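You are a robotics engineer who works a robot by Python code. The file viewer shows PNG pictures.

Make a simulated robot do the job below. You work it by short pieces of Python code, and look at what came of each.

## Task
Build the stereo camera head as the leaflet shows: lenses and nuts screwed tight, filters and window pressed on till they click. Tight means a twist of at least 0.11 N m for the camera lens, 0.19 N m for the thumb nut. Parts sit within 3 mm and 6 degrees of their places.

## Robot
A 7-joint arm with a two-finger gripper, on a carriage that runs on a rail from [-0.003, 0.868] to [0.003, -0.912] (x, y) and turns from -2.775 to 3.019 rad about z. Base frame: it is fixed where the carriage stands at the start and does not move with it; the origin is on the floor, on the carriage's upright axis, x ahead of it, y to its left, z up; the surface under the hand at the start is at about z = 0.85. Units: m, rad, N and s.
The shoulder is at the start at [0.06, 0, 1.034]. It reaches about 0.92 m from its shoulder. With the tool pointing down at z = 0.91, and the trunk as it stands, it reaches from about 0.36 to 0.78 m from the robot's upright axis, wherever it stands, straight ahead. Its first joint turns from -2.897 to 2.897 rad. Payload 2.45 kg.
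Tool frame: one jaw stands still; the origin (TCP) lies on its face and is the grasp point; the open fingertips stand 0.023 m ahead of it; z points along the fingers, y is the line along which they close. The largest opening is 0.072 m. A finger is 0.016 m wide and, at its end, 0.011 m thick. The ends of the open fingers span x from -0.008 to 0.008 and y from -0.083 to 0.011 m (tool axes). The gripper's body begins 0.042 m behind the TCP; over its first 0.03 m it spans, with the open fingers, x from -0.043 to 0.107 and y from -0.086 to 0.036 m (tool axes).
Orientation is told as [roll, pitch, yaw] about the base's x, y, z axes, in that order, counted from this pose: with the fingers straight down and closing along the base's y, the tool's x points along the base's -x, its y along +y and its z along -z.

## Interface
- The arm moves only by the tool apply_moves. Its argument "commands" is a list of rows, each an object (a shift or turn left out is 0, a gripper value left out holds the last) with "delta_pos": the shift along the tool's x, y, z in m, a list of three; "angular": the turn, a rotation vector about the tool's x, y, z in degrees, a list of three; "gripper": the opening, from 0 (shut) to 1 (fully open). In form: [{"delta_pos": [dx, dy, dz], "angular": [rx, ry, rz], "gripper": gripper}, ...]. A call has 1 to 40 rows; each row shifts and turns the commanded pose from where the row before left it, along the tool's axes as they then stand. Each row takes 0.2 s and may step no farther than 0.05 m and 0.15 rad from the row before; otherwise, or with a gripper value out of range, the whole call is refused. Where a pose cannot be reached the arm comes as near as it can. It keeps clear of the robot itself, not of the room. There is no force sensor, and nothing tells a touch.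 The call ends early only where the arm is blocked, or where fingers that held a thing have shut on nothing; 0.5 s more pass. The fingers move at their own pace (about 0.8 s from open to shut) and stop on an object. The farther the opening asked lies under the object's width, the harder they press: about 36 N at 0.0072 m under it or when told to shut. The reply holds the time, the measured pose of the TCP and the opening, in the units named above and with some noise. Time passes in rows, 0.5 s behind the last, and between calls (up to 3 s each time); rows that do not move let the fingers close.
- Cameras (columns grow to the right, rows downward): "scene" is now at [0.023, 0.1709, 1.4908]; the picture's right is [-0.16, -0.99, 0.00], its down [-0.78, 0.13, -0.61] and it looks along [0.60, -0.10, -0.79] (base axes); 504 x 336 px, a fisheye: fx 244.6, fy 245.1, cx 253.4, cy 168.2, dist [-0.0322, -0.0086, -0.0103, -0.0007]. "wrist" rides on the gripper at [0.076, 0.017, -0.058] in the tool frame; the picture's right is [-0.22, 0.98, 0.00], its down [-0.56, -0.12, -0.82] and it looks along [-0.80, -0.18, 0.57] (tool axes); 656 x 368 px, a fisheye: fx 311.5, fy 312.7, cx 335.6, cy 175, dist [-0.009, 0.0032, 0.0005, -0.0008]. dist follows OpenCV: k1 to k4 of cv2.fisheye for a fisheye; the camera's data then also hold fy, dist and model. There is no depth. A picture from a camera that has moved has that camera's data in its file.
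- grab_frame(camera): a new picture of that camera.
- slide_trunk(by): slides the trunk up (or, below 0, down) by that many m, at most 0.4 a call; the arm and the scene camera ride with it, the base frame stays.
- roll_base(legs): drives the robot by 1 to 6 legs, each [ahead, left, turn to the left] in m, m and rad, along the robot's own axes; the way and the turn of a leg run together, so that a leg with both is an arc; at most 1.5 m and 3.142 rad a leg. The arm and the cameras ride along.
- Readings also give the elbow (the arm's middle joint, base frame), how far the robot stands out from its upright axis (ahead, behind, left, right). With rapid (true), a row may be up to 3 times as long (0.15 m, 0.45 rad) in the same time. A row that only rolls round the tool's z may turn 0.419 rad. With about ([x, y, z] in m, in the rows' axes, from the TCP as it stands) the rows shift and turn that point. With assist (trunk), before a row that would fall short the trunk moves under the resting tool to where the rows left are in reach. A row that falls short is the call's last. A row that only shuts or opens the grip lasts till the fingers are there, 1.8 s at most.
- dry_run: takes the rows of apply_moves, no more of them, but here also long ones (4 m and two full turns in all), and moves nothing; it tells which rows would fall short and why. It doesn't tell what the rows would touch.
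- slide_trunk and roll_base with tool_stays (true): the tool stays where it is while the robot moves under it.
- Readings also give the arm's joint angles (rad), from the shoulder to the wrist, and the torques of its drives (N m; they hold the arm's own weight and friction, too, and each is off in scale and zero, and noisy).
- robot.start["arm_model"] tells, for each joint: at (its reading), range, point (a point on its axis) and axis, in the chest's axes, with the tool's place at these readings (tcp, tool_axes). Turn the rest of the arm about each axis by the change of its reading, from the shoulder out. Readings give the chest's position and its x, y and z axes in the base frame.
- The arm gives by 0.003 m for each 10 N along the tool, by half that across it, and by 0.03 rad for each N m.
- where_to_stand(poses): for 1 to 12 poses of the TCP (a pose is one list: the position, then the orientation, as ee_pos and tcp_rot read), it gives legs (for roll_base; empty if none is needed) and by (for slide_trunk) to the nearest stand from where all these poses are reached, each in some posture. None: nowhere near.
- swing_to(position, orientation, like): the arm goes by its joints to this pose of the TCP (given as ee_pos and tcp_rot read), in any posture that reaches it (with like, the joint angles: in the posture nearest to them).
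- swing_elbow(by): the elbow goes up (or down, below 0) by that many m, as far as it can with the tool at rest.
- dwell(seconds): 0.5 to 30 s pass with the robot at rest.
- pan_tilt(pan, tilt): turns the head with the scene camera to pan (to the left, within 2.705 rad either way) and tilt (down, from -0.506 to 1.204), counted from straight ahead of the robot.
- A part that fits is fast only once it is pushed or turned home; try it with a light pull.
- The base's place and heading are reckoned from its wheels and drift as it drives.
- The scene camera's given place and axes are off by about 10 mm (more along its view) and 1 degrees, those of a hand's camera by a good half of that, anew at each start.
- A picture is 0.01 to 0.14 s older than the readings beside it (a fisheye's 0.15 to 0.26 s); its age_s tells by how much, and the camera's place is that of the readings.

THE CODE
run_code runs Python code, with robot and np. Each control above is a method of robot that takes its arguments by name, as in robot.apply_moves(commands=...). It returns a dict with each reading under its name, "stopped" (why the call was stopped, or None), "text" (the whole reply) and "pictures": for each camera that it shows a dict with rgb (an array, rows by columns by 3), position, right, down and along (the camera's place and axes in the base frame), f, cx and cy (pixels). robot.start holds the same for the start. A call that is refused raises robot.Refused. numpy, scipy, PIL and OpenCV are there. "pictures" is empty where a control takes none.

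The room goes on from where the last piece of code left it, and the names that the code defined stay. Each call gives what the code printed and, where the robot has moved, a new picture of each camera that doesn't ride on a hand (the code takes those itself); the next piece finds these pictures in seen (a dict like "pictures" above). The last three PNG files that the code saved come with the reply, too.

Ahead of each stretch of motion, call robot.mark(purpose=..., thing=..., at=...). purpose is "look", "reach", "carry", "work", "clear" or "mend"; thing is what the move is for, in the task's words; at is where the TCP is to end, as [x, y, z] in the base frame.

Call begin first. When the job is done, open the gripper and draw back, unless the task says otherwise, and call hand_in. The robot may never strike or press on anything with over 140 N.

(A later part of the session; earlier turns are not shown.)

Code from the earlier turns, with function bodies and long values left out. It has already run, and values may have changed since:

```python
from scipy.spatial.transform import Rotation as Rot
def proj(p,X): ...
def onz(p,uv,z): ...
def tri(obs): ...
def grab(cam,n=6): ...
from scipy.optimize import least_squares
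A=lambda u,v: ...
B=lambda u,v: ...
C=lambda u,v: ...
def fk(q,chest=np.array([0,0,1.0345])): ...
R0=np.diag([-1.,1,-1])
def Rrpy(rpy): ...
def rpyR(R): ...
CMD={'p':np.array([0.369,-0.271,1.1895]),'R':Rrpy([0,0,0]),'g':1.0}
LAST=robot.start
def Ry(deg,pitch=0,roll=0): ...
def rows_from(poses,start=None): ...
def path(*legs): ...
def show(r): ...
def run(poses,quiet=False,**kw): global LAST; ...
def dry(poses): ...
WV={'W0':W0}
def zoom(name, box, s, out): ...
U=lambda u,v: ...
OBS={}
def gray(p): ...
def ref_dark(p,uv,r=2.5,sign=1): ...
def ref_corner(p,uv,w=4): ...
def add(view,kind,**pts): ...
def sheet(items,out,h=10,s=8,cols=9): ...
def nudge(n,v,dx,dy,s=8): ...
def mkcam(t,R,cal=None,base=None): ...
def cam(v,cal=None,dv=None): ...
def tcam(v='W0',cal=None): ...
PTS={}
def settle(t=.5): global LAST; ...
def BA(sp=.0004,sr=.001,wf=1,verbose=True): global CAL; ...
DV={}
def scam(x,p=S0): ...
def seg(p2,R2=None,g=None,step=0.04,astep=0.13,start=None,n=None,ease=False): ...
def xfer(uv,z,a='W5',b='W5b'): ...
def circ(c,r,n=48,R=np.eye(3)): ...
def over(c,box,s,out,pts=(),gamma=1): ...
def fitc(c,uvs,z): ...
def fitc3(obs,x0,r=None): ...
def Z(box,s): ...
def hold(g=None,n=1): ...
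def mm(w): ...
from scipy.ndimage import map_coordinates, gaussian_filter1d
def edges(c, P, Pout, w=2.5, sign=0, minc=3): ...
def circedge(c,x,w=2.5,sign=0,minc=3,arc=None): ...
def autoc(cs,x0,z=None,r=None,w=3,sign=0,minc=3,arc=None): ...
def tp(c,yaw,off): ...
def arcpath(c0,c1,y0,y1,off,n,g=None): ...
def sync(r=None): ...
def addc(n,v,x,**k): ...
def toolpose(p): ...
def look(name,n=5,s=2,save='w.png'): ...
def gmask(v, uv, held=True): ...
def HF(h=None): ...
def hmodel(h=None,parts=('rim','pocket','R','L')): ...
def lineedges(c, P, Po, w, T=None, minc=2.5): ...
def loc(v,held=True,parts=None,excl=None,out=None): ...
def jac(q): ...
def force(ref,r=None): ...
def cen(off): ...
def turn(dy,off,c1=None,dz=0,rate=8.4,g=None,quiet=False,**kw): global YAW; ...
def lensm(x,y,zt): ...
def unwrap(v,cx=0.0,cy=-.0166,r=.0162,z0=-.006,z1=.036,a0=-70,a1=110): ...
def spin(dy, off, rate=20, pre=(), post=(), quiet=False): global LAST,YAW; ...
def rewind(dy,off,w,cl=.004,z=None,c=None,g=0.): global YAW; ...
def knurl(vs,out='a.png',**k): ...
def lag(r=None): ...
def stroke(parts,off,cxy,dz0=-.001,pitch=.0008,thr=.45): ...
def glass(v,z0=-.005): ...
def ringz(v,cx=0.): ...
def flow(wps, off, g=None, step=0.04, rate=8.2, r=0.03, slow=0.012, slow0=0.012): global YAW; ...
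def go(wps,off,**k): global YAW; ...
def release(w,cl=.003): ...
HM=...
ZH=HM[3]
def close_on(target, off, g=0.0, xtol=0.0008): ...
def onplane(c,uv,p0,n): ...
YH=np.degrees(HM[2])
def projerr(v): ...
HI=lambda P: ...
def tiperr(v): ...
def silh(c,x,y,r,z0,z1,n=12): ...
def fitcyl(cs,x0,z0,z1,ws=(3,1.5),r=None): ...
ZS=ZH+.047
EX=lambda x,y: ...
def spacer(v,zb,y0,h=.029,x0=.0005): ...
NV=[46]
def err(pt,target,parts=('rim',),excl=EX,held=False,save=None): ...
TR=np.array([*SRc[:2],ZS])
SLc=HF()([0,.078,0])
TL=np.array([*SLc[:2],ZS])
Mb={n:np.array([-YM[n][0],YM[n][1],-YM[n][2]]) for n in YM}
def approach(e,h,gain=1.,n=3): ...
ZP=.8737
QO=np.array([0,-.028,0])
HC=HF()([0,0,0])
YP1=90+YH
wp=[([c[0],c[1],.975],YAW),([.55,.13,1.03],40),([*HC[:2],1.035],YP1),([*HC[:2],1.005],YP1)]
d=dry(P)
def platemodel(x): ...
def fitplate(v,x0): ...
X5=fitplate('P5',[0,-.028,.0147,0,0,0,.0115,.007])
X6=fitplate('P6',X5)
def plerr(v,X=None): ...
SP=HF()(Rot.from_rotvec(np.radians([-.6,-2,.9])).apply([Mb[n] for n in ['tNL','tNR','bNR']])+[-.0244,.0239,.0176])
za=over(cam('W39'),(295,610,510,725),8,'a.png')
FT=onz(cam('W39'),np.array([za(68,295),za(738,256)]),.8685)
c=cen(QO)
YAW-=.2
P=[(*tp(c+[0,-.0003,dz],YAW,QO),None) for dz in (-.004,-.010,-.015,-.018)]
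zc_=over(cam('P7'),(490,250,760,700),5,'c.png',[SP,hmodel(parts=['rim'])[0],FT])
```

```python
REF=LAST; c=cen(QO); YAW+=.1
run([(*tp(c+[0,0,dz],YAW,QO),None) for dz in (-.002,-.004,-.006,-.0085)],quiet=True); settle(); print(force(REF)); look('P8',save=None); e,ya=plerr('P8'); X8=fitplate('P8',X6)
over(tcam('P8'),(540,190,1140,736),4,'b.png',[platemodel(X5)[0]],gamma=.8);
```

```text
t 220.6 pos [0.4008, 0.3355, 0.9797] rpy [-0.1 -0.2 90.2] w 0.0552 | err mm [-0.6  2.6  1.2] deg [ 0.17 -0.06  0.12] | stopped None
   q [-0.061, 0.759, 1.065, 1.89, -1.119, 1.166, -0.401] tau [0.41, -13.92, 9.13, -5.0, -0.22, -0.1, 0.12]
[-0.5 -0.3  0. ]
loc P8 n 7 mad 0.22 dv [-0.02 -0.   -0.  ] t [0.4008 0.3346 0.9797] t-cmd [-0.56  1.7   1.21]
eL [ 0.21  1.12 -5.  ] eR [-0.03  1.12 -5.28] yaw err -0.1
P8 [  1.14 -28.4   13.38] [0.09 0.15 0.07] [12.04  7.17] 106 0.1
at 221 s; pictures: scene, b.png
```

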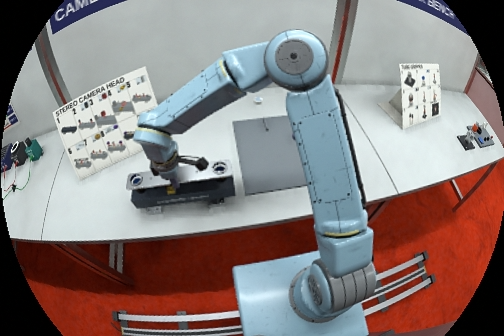

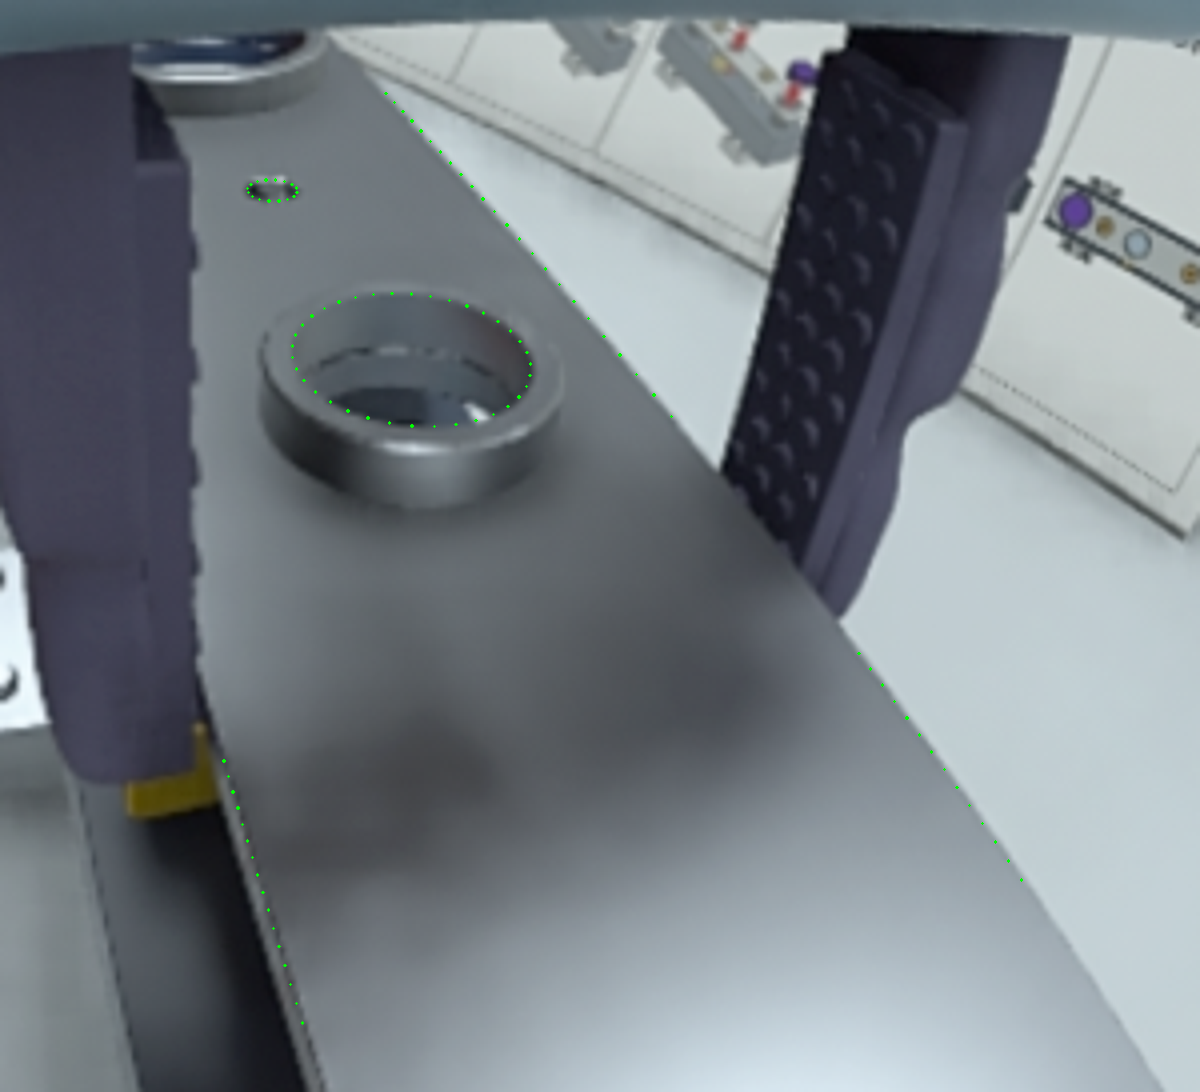

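```python
run(seg(CMD['p']+[0,-.0004,-.0135],step=.0035),quiet=True); settle(); print(force(REF)); look('P9',save=None); e,ya=plerr('P9'); X8=fitplate('P9',X6)
over(tcam('P9'),(540,190,1140,736),3,'b.png',[platemodel(X5)[0]],gamma=.8);
za=over(cam('W10'),(1195,395,1295,515),14,'a.png',[circ(PTS['nut1'],.012,24),circ(PTS['nut1']-[0,0,.01],.012,24),circ([*PTS['nut1'][:2],.85],.006,24)],gamma=.8)
zc_=over(cam('W21'),(170,380,300,495),14,'c.png',[circ(PTS['nut1'],.012,24),circ(PTS['nut1']-[0,0,.01],.012,24),[[.4012,y,.8563] for y in np.arange(-.13,-.06,.003)]],gamma=.8)
```

```text
t 222.2 pos [0.4003, 0.3337, 0.9675] rpy [-0.2 -0.1 90.2] w 0.0552 | err mm [-1.1  1.2  2.5] deg [ 0.11 -0.17  0.12] | stopped None
   q [-0.072, 0.773, 1.045, 1.904, -1.134, 1.133, -0.374] tau [1.16, -12.79, 6.96, -3.54, -0.04, 0.51, 0.1]
[-1.2 -4.2 -3.5]
loc P9 n 6 mad 0.21 dv [0.29 0.   0.01] t [0.4006 0.3333 0.9679] t-cmd [-0.77  0.8   2.93]
eL [  0.07  -0.18 -16.63] eR [ -0.16  -0.18 -16.95] yaw err -0.1
P9 [  1.32 -28.37  13.3 ] [-0.    0.19  0.01] [11.91  7.24] 106 0.11
at 222 s; pictures: scene, b.png, a.png, c.png
```

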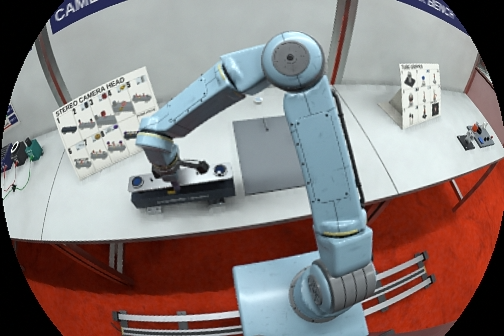

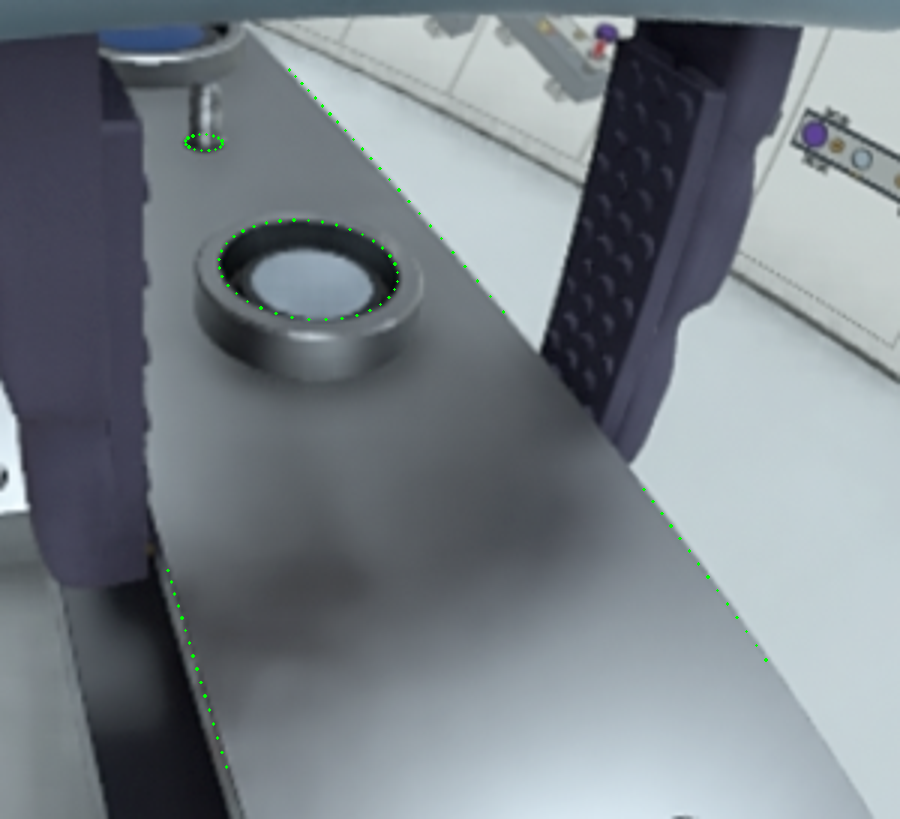

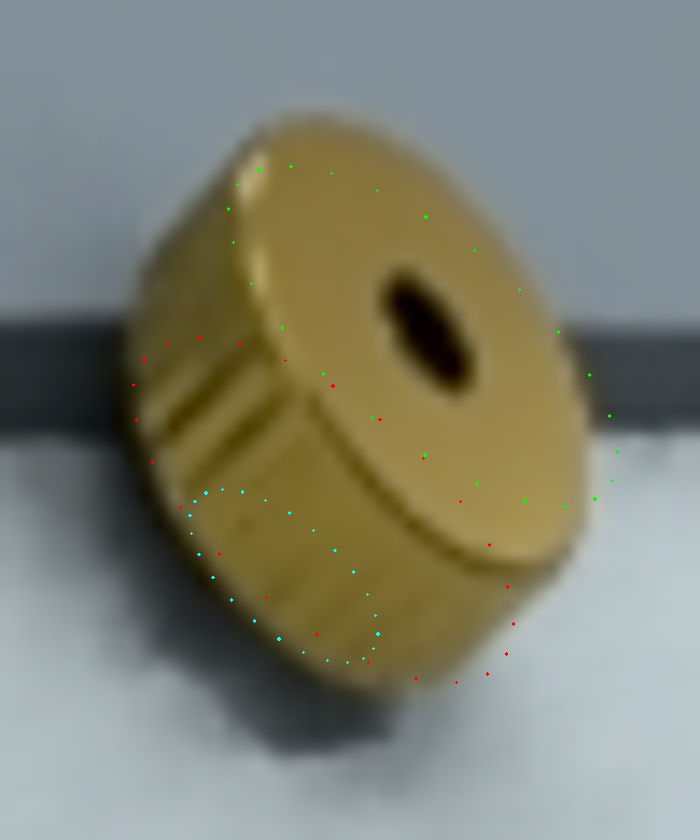

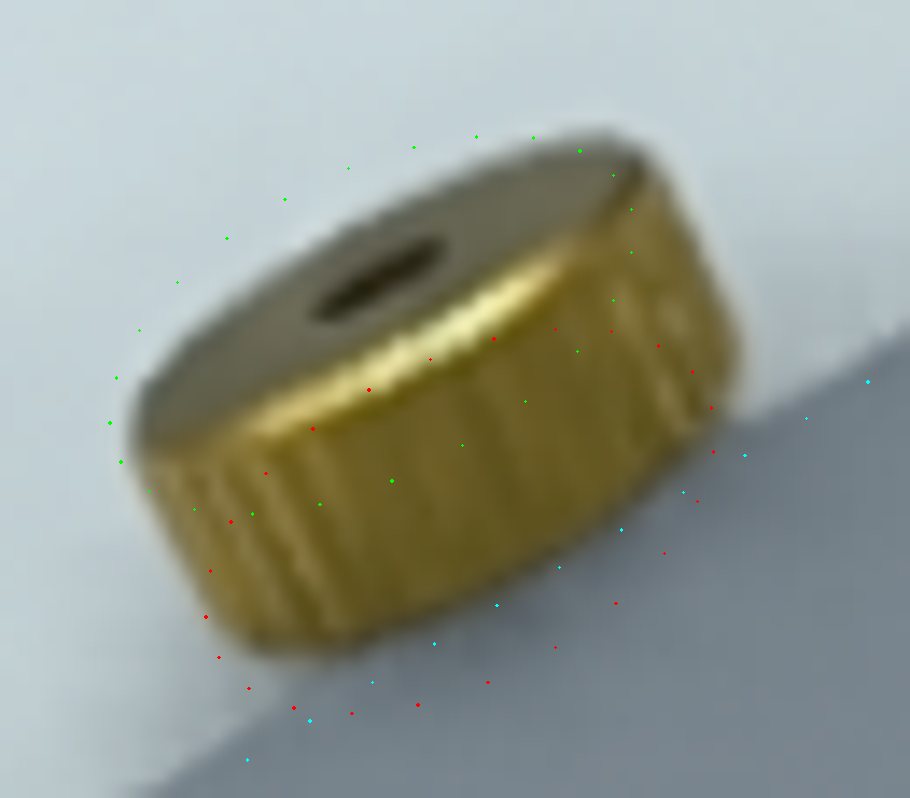

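```python
def nutmask(c,X,rad=.019):
    im=c['rgb'].astype(float); y=(im[...,0]+im[...,1])/2-im[...,2]; y=y/(im.mean(-1)+15)
    return y
def cylpts(x,n=72):
    Rm=Rot.from_rotvec([x[3],x[4],0]).as_matrix(); ch=.0007
    return np.vstack([circ(x[:3]-Rm[:,2]*h,r,n,Rm) for h,r in [(0,x[5]-ch),(ch,x[5]),(x[6]-ch,x[5]),(x[6],x[5]-ch)]])
def support(c,x,D): 
    uv=proj(c,cylpts(x)); return uv[(uv@D.T).argmax(0)]
def fitnut(vs,x0,ws=(4,2,1.3),feat=nutmask,fix=None):
    x=np.array(x0,float); a=np.arange(40)*np.pi/20; D=np.c_[np.cos(a),np.sin(a)]
    for w in ws:
        E=[]
        for c in vs:
            uv=support(c,x,D); t=np.arange(-w,w+.01,.1); S=uv[:,None]+t[None,:,None]*D[:,None]; im=c['rgb'].astype(float)
            V=map_coordinates(im[...,2]-.35*im[...,0],[S[...,1],S[...,0]],order=3,mode='nearest'); G=gaussian_filter1d(V,4,axis=1,order=1,mode='nearest')*10; j=G.argmax(1)
            ok=(j>1)&(j<len(t)-2)&(G.max(1)>3); E.append((c,((uv+t[j][:,None]*D)*D).sum(1),ok))
        s=least_squares(lambda y:np.concatenate([((support(c,y,D)*D).sum(1)-h)[ok] for c,h,ok in E]+[[(y[k]-v)*1e5 for k,v in (fix or {}).items()]]),x,loss='cauchy',f_scale=.4,x_scale=[1e-3]*3+[.05]*2+[1e-3]*2); x=s.x
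    print(x[:3].round(4),np.degrees(x[3:5]).round(1),(x[5:]*1e3).round(1),len(s.fun),round(float(np.median(abs(s.fun))),2)); return x
N1=fitnut([cam(v) for v in ['W6','W7','W9','W10','W11','W12','W21','W44','W16']],[*PTS['nut1'],0,-.3,.012,.011])
N2=fitnut([cam(v) for v in ['P1','W9','W10','W37','W0','W1','P3']],[*PTS['nut2'],0,0,.012,.012])
over(cam('P1'),(1110,580,1250,730),12,'a.png',[cylpts(N2,24),circ([*N2[:2],.8563],.012,24)],gamma=.8)
over(cam('W10'),(1060,210,1190,300),16,'b.png',[cylpts(N2,24),circ([*N2[:2],.8563],.012,24)],gamma=.8)
over(cam('W7'),(1070,320,1180,425),16,'c.png',[cylpts(N1,24)],gamma=.8)
print('pins',tri([(cam('P1'),U(1143,699)),(cam('W9'),U(1063,365)),(cam('W37'),U(347,271))]),tri([(cam('P1'),U(1223,635)),(cam('W9'),U(1143,372))]))
```

```text
[ 0.3904 -0.0973  0.8636] [ -6.8 -17.5] [12.7  9.3] 357 0.3
[ 0.5436 -0.1452  0.87  ] [-5.9 -1.8] [12.3 10.1] 280 0.26
pins (array([ 0.53116267, -0.10643046,  0.86737092]), [array([ 0.1, -0.1]), array([-0.1, -0.3]), array([0.3, 0.3])]) (array([ 0.53149668, -0.16646573,  0.86782522]), [array([ 0.2, -0.2]), array([-0.1,  0.1])])
at 222 s; pictures: a.png, b.png, c.png
```

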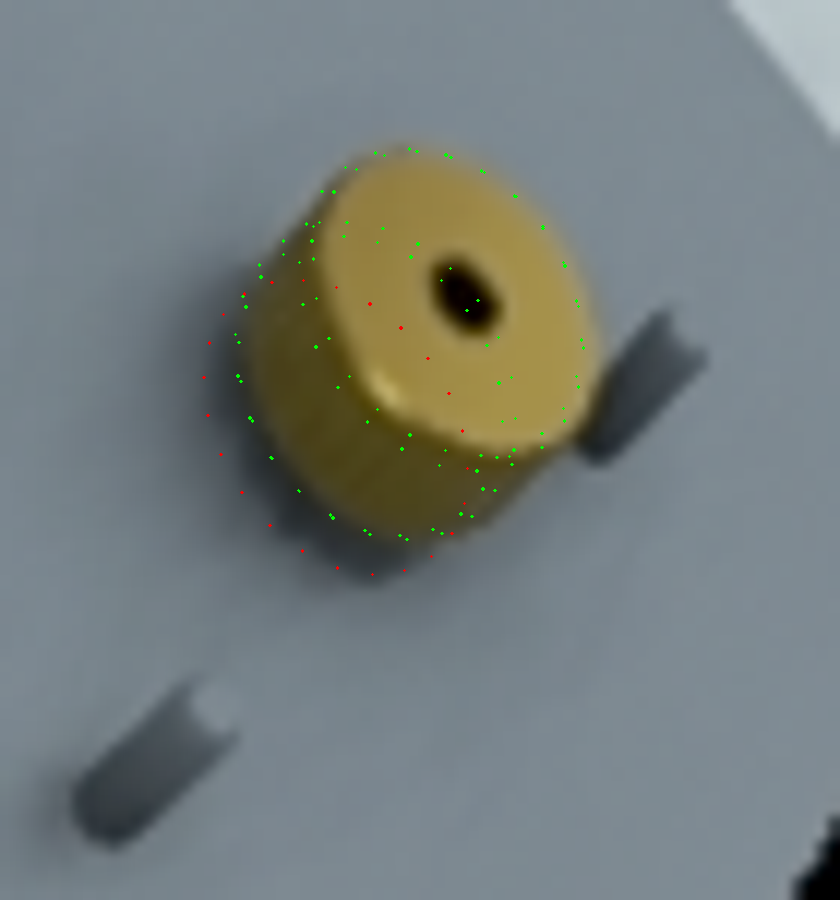

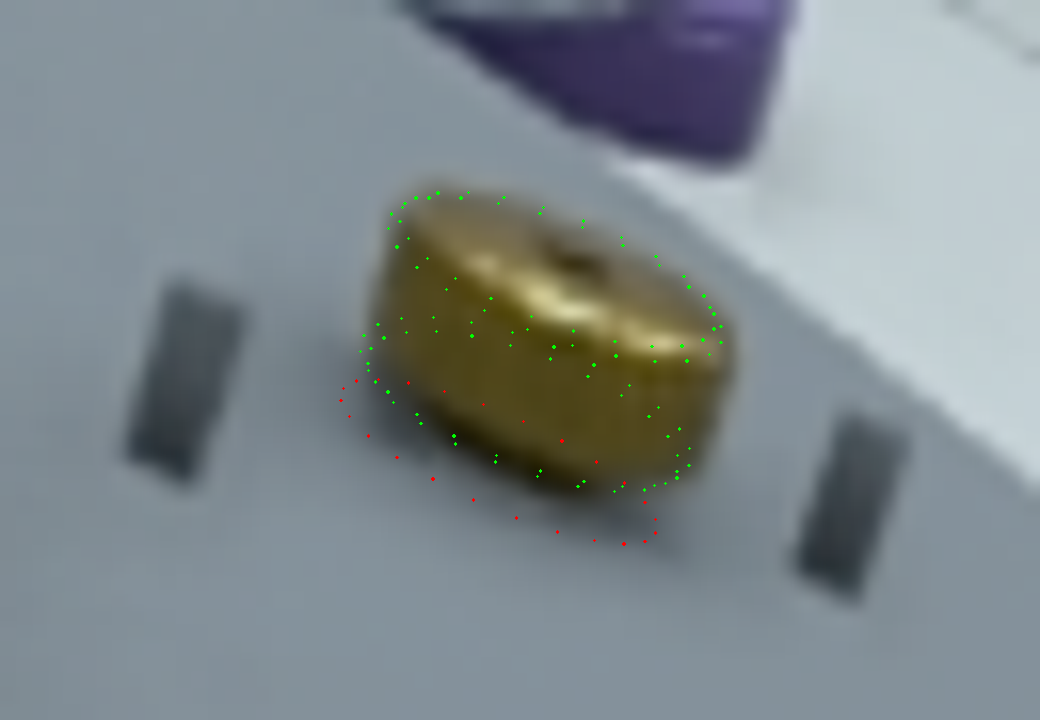

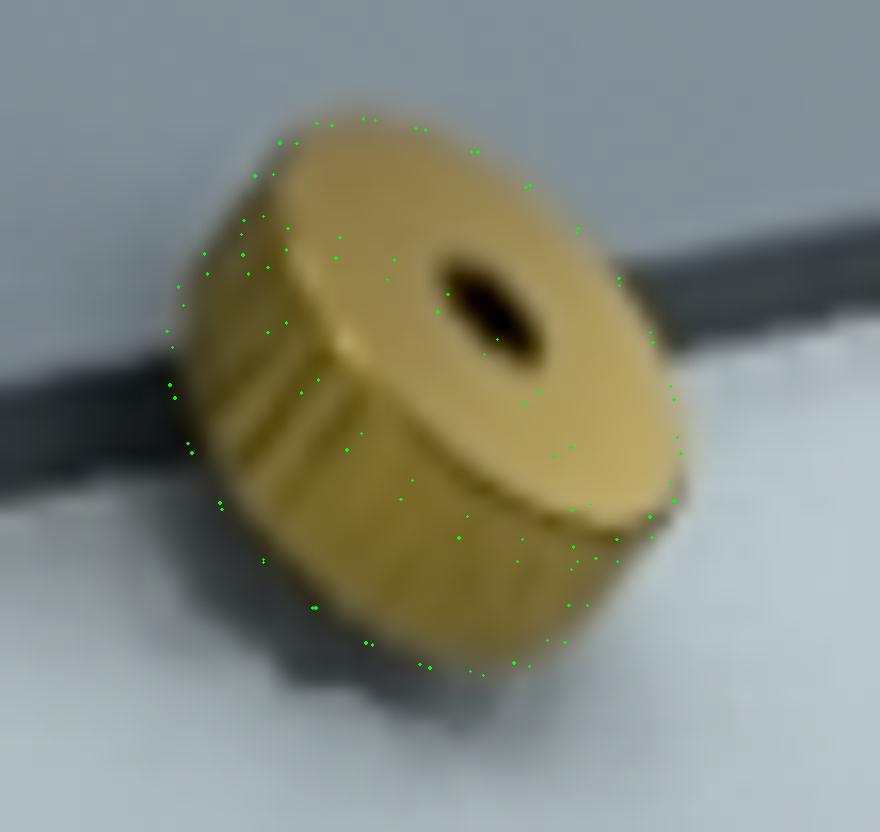

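```python
NO=np.array([0,-.0123,.0150]); NOo=NO+[0,-.005,0]   # nut's top centre in the tool
n1=PTS['nut1'].copy(); Rt=Rot.from_euler('y',-17.5,degrees=True).as_matrix(); Rn=Rt@Ry(180); ax=Rt[:,2]
pg=n1-Rn@NOo; ph=pg+ax*.035
p=CMD['p'].copy(); R=CMD['R']; p1=p+R@np.array([0,.004,0])+[0,0,.003]
P0=[(p+[0,0,.0015],R,None),(p+[0,0,.0015],R,mm(65)),(p1,R,None)]
P=path(dict(p2=p1),dict(p2=p1+[0,0,.03],step=.015),dict(p2=p1+[0,-.03,.05],R2=Ry(98),step=.04),dict(p2=[.385,-.06,.985],R2=Rot.from_euler('y',-12,degrees=True).as_matrix()@Ry(174),g=mm(36)),dict(p2=ph+ax*.03,R2=Rn,step=.03),dict(p2=ph,step=.015,ease=True))[1:]
d=dry(P0+P+seg(pg,start=P[-1])); print(pg)
```

```text
would fall short: row 21 (row 21: joint 4 at its end (1 is at the shoulder); short by 0.008 m and 0.017 rad; another posture of the arm reaches the last pose; with assist the robot looks for a place from which the rows are in reach)
[ 0.38610535 -0.11601418  0.87847913]
at 222 s; pictures: scene
```

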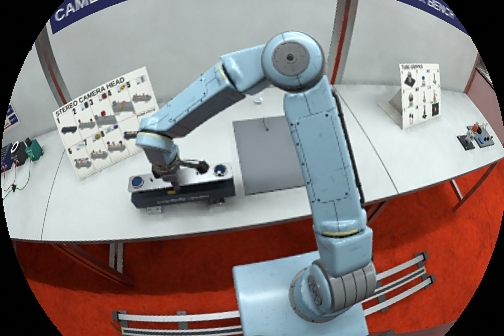

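```python
ph=pg+[0.002,0,.03]
P=path(dict(p2=p1),dict(p2=p1+[0,0,.03],step=.015),dict(p2=p1+[0.003,-.03,.05],R2=Ry(98),step=.04),dict(p2=[.415,-.07,.985],R2=Rot.from_euler('y',-10,degrees=True).as_matrix()@Ry(172),g=mm(36)),dict(p2=ph+[.004,0,.03],R2=Rn,step=.03),dict(p2=ph,step=.015,ease=True))[1:]
P2=seg(pg,start=P[-1]); P2+=seg(n1-Rn@NO,start=P2[-1])
d=dry(P0+P+P2)
```

```text
every row is in reach
at 222 s; pictures: scene
```

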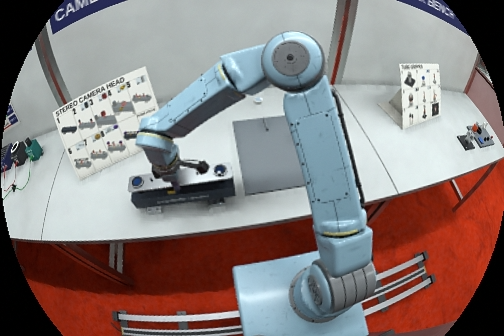

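```python
robot.mark(purpose='clear',thing='front plate',at=(p1+[0,0,.03]).tolist()); run(P0,quiet=True)
robot.mark(purpose='reach',thing='thumb nut',at=(n1-Rn@NO).tolist()); run(P,quiet=True); settle(); look('N1'); c=cam('N1')
z1=over(c,(600,470,860,700),9,'b.png',[cylpts(N1,24),[n1]],gamma=.8)
```

```text
t 228.7 pos [0.3889, -0.1148, 0.9096] rpy [  -0.2   17.4 -179.9] w 0.0351 | err mm [0.8 1.2 1.1] deg [0.22 0.08 0.16] | stopped None
   q [1.346, 0.84, 1.248, 2.532, -1.915, 0.787, -2.093] tau [0.23, -10.57, 8.17, -2.34, -0.21, -0.36, 0.13]
at 229 s; pictures: scene, w.png, b.png
```

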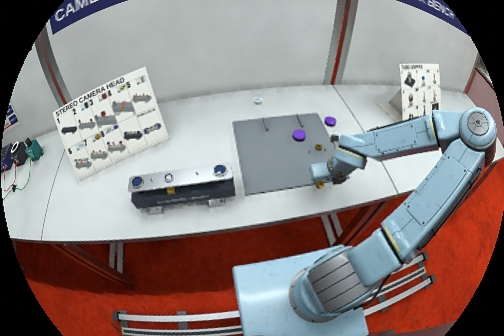

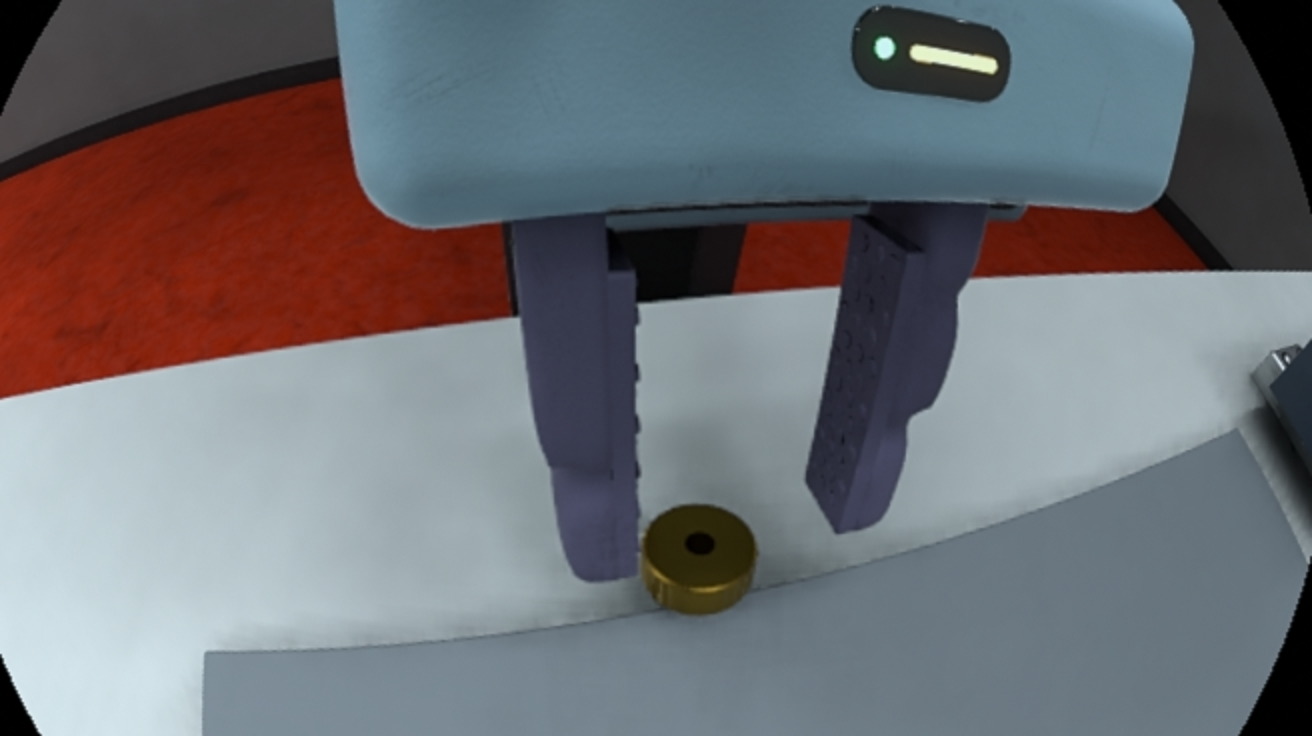

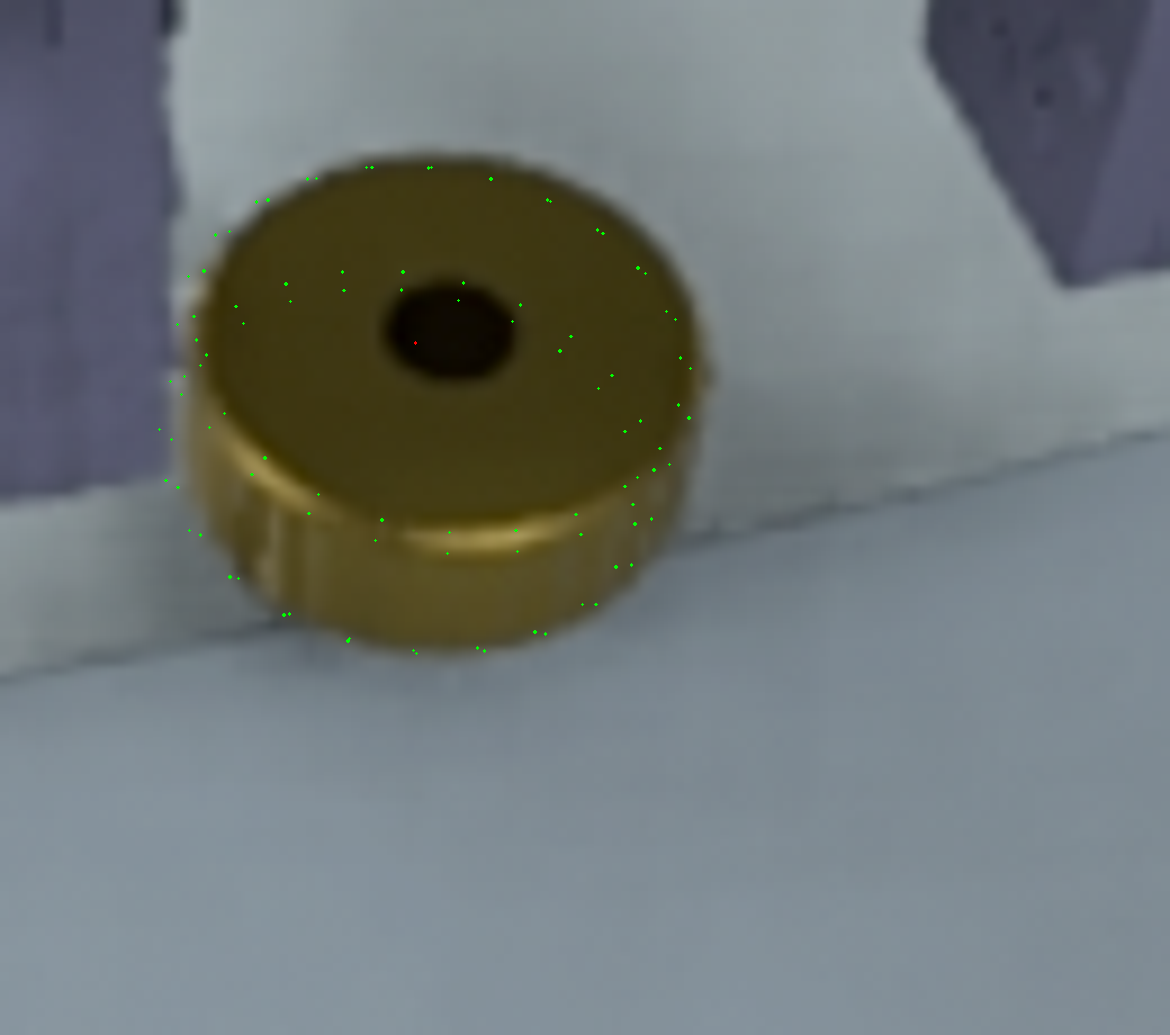

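```python
def fitnut2(vs,holes,x0,ws=(3.5,2,1.3),fix=None,so=1.5,arc=None):
    nv=len(vs); x=np.r_[x0,np.concatenate([h-proj(c,np.array(x0[:3])) for c,h in zip(vs,holes)])]; a=np.arange(48)*np.pi/24; D=np.c_[np.cos(a),np.sin(a)]
    for w in ws:
        E=[]
        for i,c in enumerate(vs):
            uv=support(c,x,D)+x[7+2*i:9+2*i]; t=np.arange(-w,w+.01,.1); S=uv[:,None]+t[None,:,None]*D[:,None]; im=c['rgb'].astype(float)
            V=map_coordinates(im[...,2]-.35*im[...,0],[S[...,1],S[...,0]],order=3,mode='nearest'); G=gaussian_filter1d(V,4,axis=1,order=1,mode='nearest')*10; j=G.argmax(1)
            ok=(j>1)&(j<len(t)-2)&(G.max(1)>.45*np.median(G.max(1)))
            if arc is not None: ok&=arc(D)
            E.append((c,((uv+t[j][:,None]*D)*D).sum(1),ok))
        def f(y):
            r=[]
            for i,(c,h,ok) in enumerate(E):
                o=y[7+2*i:9+2*i]; r+=[(((support(c,y,D)+o)*D).sum(1)-h)[ok],2.5*(proj(c,y[:3])+o-holes[i]),o*.3/so]
            return np.concatenate(r+[[(y[k]-v)*1e4 for k,v in (fix or {}).items()]])
        s=least_squares(f,x,loss='soft_l1',f_scale=.3,x_scale=[1e-3]*3+[.05]*2+[1e-3]*2+[1]*(2*nv)); x=s.x
    print(x[:3].round(4),np.degrees(x[3:5]).round(1),(x[5:7]*1e3).round(2),len(s.fun),round(float(np.median(abs(s.fun))),2)); return x[:7]
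OBS['nut1']['N1']=ref_dark(WV['N1'],U(700,544),10)
vs=['W6','W7','W9','W10','W11','W12','N1']; hs=[OBS['nut1'][v] for v in vs]; vs+=['W21']; hs+=[ref_dark(WV['W21'],U(224,420),5)]
N1=fitnut2([cam(v) for v in vs],hs,[*n1,0,-.3,.0123,.0105])
Nb=fitnut2([cam('N1')],[hs[-2]],N1,fix={2:n1[2],5:N1[5],6:N1[6]},so=.05)
```

```text
[ 0.3903 -0.0974  0.8647] [  0.3 -16. ] [12.57  9.82] 360 0.13
[ 0.3905 -0.097   0.8642] [  0.5 -16.2] [12.59  9.83] 54 0.11
at 229 s; pictures: none, as the robot has not moved
```

```python
NO=np.array([0,-.0126,.0150]); NOo=NO+[0,-.0045,0]; n1=np.array([.3904,-.0972,.8645]); Rn=Rot.from_euler('y',-16.1,degrees=True).as_matrix()@Ry(180)
eo=np.array(LAST['ee_pos'])-CMD['p']
run(seg(n1-Rn@NOo-eo*.7,Rn,step=.012,ease=True),quiet=True); settle(); look('N2',save=None); c=cam('N2'); tc=tcam('N2')
a=c['R'].T@(n1-c['t']); h=ref_dark(WV['N2'],proj(tc,a),12); Nt=fitnut2([tc],[h],[*a,0,0,.01257,.0098],fix={5:.01257,6:.0098},so=.02); print(a)
over(tc,(600,400,860,640),7,'b.png',[cylpts(Nt,24)],gamma=.8);
```

```text
t 230.4 pos [0.3867, -0.1133, 0.8795] rpy [-1.000e-01  1.630e+01 -1.799e+02] w 0.0351 | err mm [1.  1.8 1.4] deg [ 0.11 -0.17  0.12] | stopped None
   q [1.279, 0.906, 1.161, 2.543, -2.044, 0.827, -2.012] tau [0.31, -11.26, 7.92, -2.01, -0.25, -0.29, 0.15]
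[-0.0008 -0.0156  0.0152] [-2.  -0.2] [12.57  9.79] 42 0.38
[-0.00100824 -0.01686987  0.01557112]
at 230 s; pictures: scene, b.png
```

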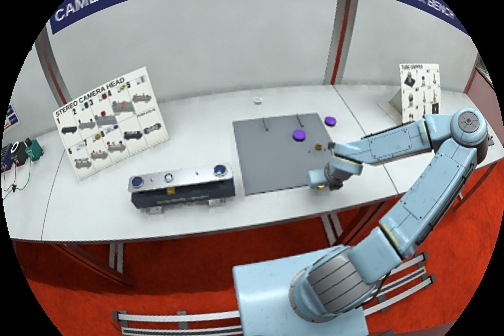

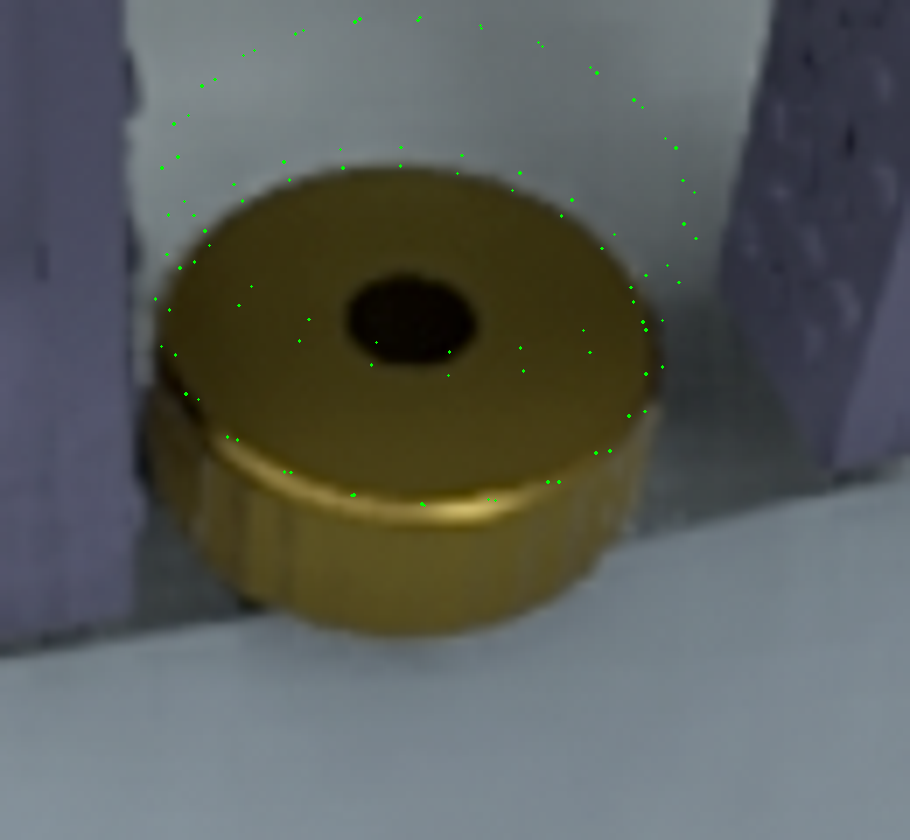

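```python
def ucam(v): return mkcam(np.zeros(3),R0,None,WV[v])
def nutin(v,a,held=False,out='b.png'):
    uc=ucam(v); b=R0@a; h=ref_dark(WV[v],proj(uc,b),13)
    Nt=fitnut2([uc],[h],[*b,0,0,.01257,.0098],fix={5:.01257,6:.0098},so=.02,arc=(lambda D:abs(D[:,1])>.55) if held else None)
    if out: over(uc,(600,400,860,640),7,out,[cylpts(Nt,24)],gamma=.8)
    return R0@Nt[:3],Nt
a,Nt=nutin('N2',a,out='a.png')
d=np.array([a[0],a[1]+.0130,a[2]-.015]); print(d)
P=seg(CMD['p']+CMD['R']@d); P+=[(P[-1][0],P[-1][1],0.)]; run(P,quiet=True); settle(); look('N3',save=None); a,Nt=nutin('N3',NO,True)
```

```text
[ 0.0009 -0.0157 -0.0152] [ 0.1 -0. ] [12.57  9.8 ] 43 0.12
[-0.00086188 -0.00265955  0.00024954]
t 231.7 pos [0.3863, -0.1114, 0.8795] rpy [-1.000e-01  1.620e+01 -1.799e+02] w 0.0233 | err mm [1.4 1.1 1.9] deg [ 0.11 -0.06  0.12] | stopped None
   q [1.274, 0.909, 1.161, 2.546, -2.056, 0.833, -2.0] tau [0.32, -10.91, 8.25, -1.46, -0.29, -0.34, 0.17]
[-0.0001 -0.0121 -0.0141] [0.4 0.2] [12.56  9.81] 34 0.13
at 232 s; pictures: scene, a.png, b.png
```

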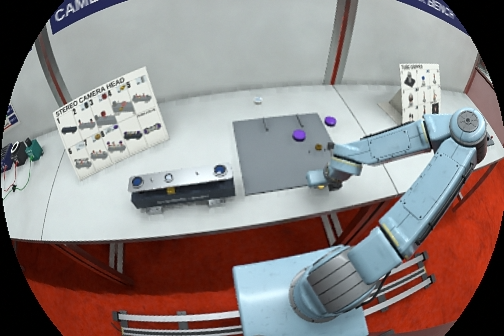

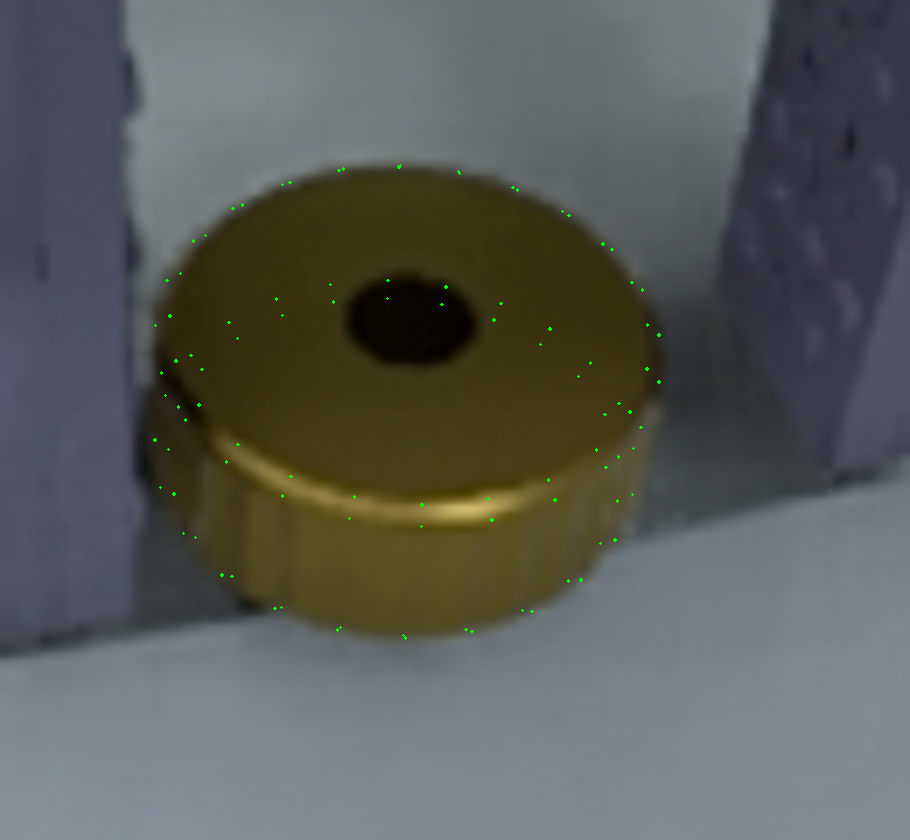

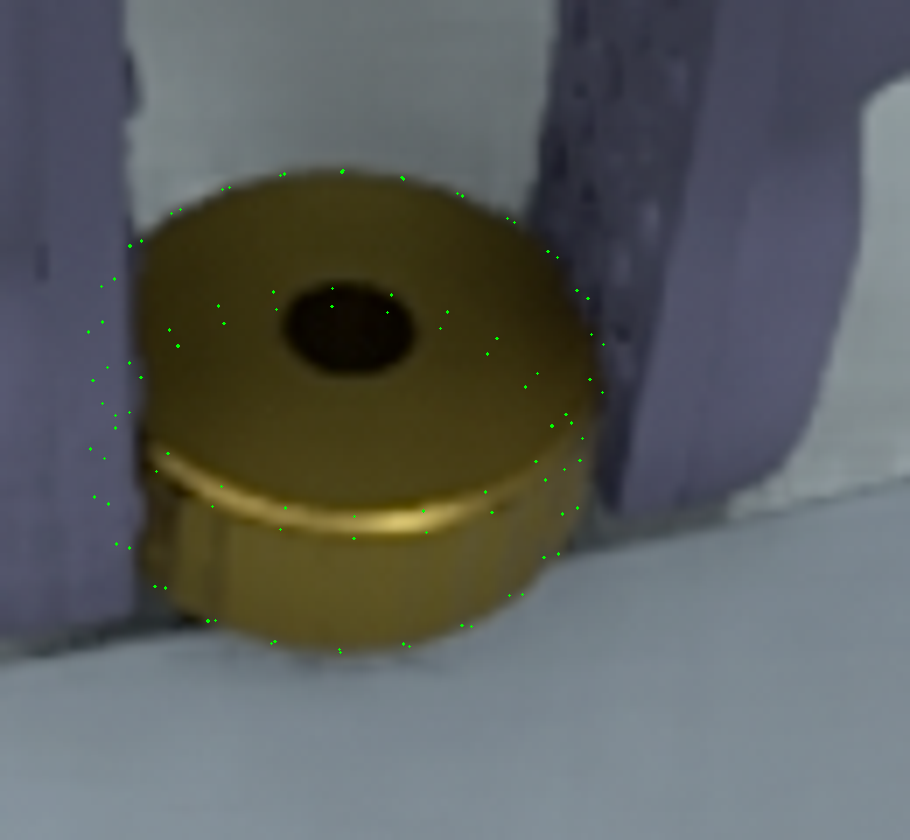

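```python
NA=np.array([0,-.0122,0]); YAW=214.
robot.mark(purpose='carry',thing='thumb nut',at=tp([*SLc[:2],ZS+.0286],YAW,NA)[0].tolist())
p=CMD['p'].copy(); pe,Re=tp([SLc[0]+.0015,SLc[1]-.0005,ZS+.0286+.016],YAW,NA)
P=path(dict(p2=p+[.002,0,.02],step=.01),dict(p2=p+[.02,.04,.10],R2=Rot.from_euler('y',-6,degrees=True).as_matrix()@Ry(182),step=.03),dict(p2=[.43,.12,1.03],R2=Ry(195)),dict(p2=pe+[0,-.02,.022],R2=Re),dict(p2=pe+[0,0,.012],n=1),dict(p2=pe,step=.006,ease=True))
d=dry(P)
if 'every row' in d['text']:
    run(P,quiet=True); settle(); look('N4'); a,Nt=nutin('N4',a,True,out=None)
    over(cam('N4'),(0,0,1312,736),2,'w.png',[hmodel(parts=['rim'])[0]])
    z1=over(cam('N4'),(590,420,820,700),7,'b.png',[circ(TL,.002,12),circ([*SLc[:2],ZH+.035],.0033,16)],gamma=.8)
```

```text
every row is in reach
t 237.3 pos [0.4373, 0.4023, 1.011] rpy [-2.000e-01  1.000e-01 -1.459e+02] w 0.0233 | err mm [-0.2  1.7  0.4] deg [0.17 0.05 0.13] | stopped None
   q [-0.168, 0.913, 1.168, 1.569, -1.299, 1.487, -2.688] tau [0.22, -15.48, 10.6, -4.99, 0.09, -0.14, 0.13]
[ 0.0007 -0.0131 -0.0152] [3.9 0.8] [12.57  9.8 ] 27 0.19
at 237 s; pictures: scene, w.png, b.png
```

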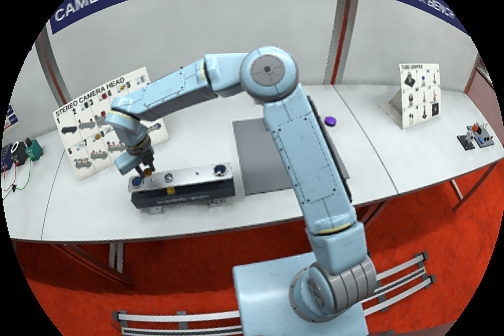

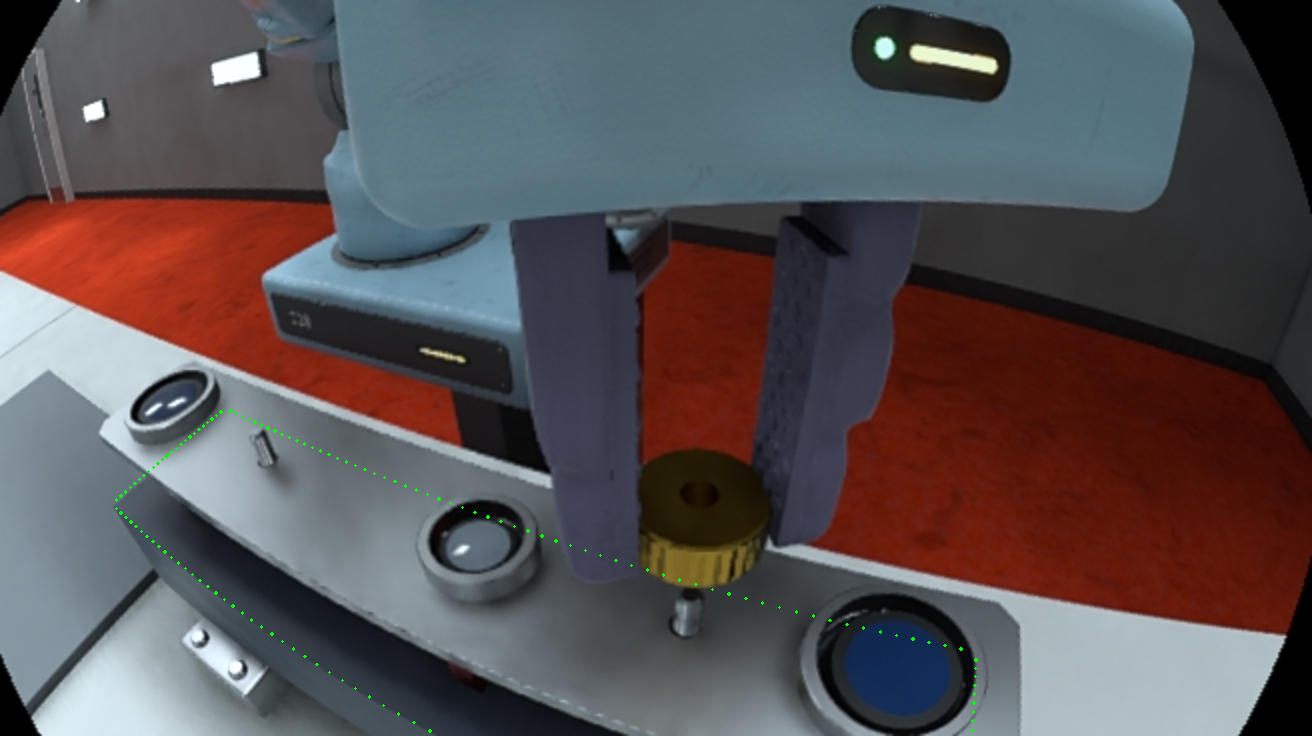

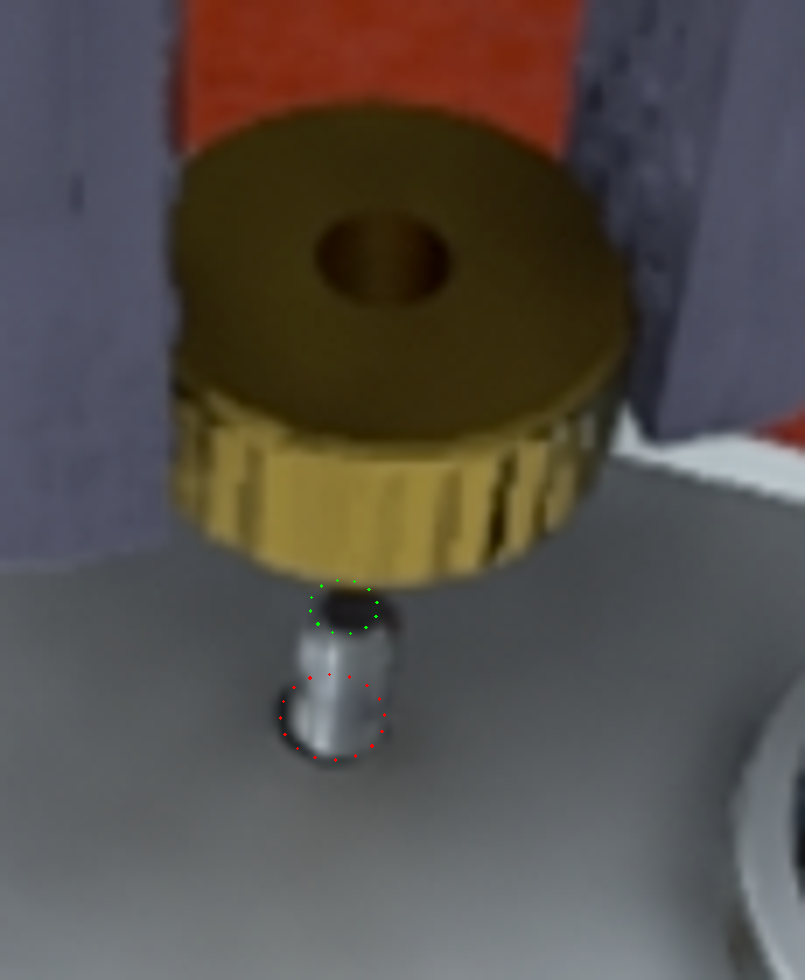

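```python
PW=np.array([HM[0],HM[1],HM[2],ZH+.035,.012,.018,.0072])
def pmodel(h=None,parts=('edge','W','L','R')):
    h=PW if h is None else h; P=[];N=[]
    if 'edge' in parts:
        for s in (-1,1):
            for y in np.arange(-.148,.1481,.004): P.append([s*.028,y,0]);N.append([s,0,0])
            for x in np.arange(-.02,.0201,.002): P.append([x,s*.1578,0]);N.append([0,s,0])
    for k,y,r in (('W',.025,h[4]),('L',.125,h[5]),('R',-.125,h[5])):
        if k in parts:
            for a in np.arange(48)*np.pi/24: P.append([r*np.cos(a),y+r*np.sin(a),h[6]]);N.append([np.cos(a),np.sin(a),0])
    T=HF(h); P=np.array(P); return T(P),T(P+2e-4*np.array(N))
EXN=lambda x,y:(x>600)&(x<800)&(y<600)
c=cam('N4')
for w in (2.5,1.5):
    P,Po=pmodel(); uv,n,ok=lineedges(c,P,Po,w); ok&=~gmask('N4',uv,False)&~EXN((655-uv[:,0])*2,(367-uv[:,1])*2)
    s=least_squares(lambda h:np.r_[((proj(c,pmodel(h)[0])-uv)*n).sum(1)[ok],(h[3]-ZH-.035)/.0002],PW,loss='cauchy',f_scale=.3,x_scale=1e-3); PW=s.x
print(PW.round(5),ok.sum(),np.median(abs(s.fun)))
def ploc(v,parts=('edge','W','L','R'),excl=EXN):
    P,Po=pmodel(parts=parts); dv=np.zeros(6)
    for w in (3,1.6):
        uv,n,ok=lineedges(cam(v,dv=dv),P,Po,w); ok&=~gmask(v,uv,False)&~excl((655-uv[:,0])*2,(367-uv[:,1])*2)
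        def f(d):
            e=((proj(cam(v,dv=d),P)-uv)*n).sum(1)[ok]; e=np.sign(e)*.35*np.sqrt(np.log1p((e/.35)**2))
            return np.r_[e/.9,d[:3]/.0004,d[3:]/.0007]
        s=least_squares(f,dv,x_scale=1e-3); dv=s.x
    DV[v]=dv; c=cam(v); print('ploc',v,'n',ok.sum(),'mad',round(float(np.median(abs(s.fun[:-6]))),2),'dv',np.round(dv[:3]*1e3,2),'t-cmd',np.round((c['t']-WV[v]['cmd']['p'])*1e3,2)); return c
def perr(pt,target,save=None,**k):
    v='W%d'%NV[0]; NV[0]+=1; look(v,save=save); c=ploc(v,**k); e=c['t']+c['R']@pt-target; print(v,'ERR mm',(e*1e3).round(2)); return e
TL2=onz(c,z1(349,609),ZS); print(TL2,TL)
NB=np.array([0,-.0123,.0288]); e=c['t']+c['R']@NB-TL2; print(e)
approach(e,.002,n=4); e=perr(NB,TL2)
if np.hypot(*e[:2])>.0008: approach(e,min(e[2],.0015)); e=perr(NB,TL2)
```

```text
[0.42885 0.33309 0.00421 0.95318 0.01193 0.01786 0.00723] 264 0.1372398250105085
[0.42918718 0.41160549 0.96603835] [0.42914207 0.41126255 0.96603835]
[0.00182    0.00072789 0.01659035]
t 238.9 pos [0.4348, 0.4014, 0.9969] rpy [-2.000e-01  1.000e-01 -1.459e+02] w 0.0233 | err mm [-0.8  1.5  0.9] deg [0.17 0.05 0.13] | stopped None
   q [-0.168, 0.927, 1.159, 1.595, -1.306, 1.454, -2.655] tau [0.25, -15.22, 10.09, -4.82, 0.02, -0.11, 0.1]
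ploc W54 n 271 mad 0.16 dv [-0.39  0.48 -0.03] t-cmd [-0.18  1.32  1.07]
W54 ERR mm [-0.67 -0.08  2.33]
at 239 s; pictures: scene
```

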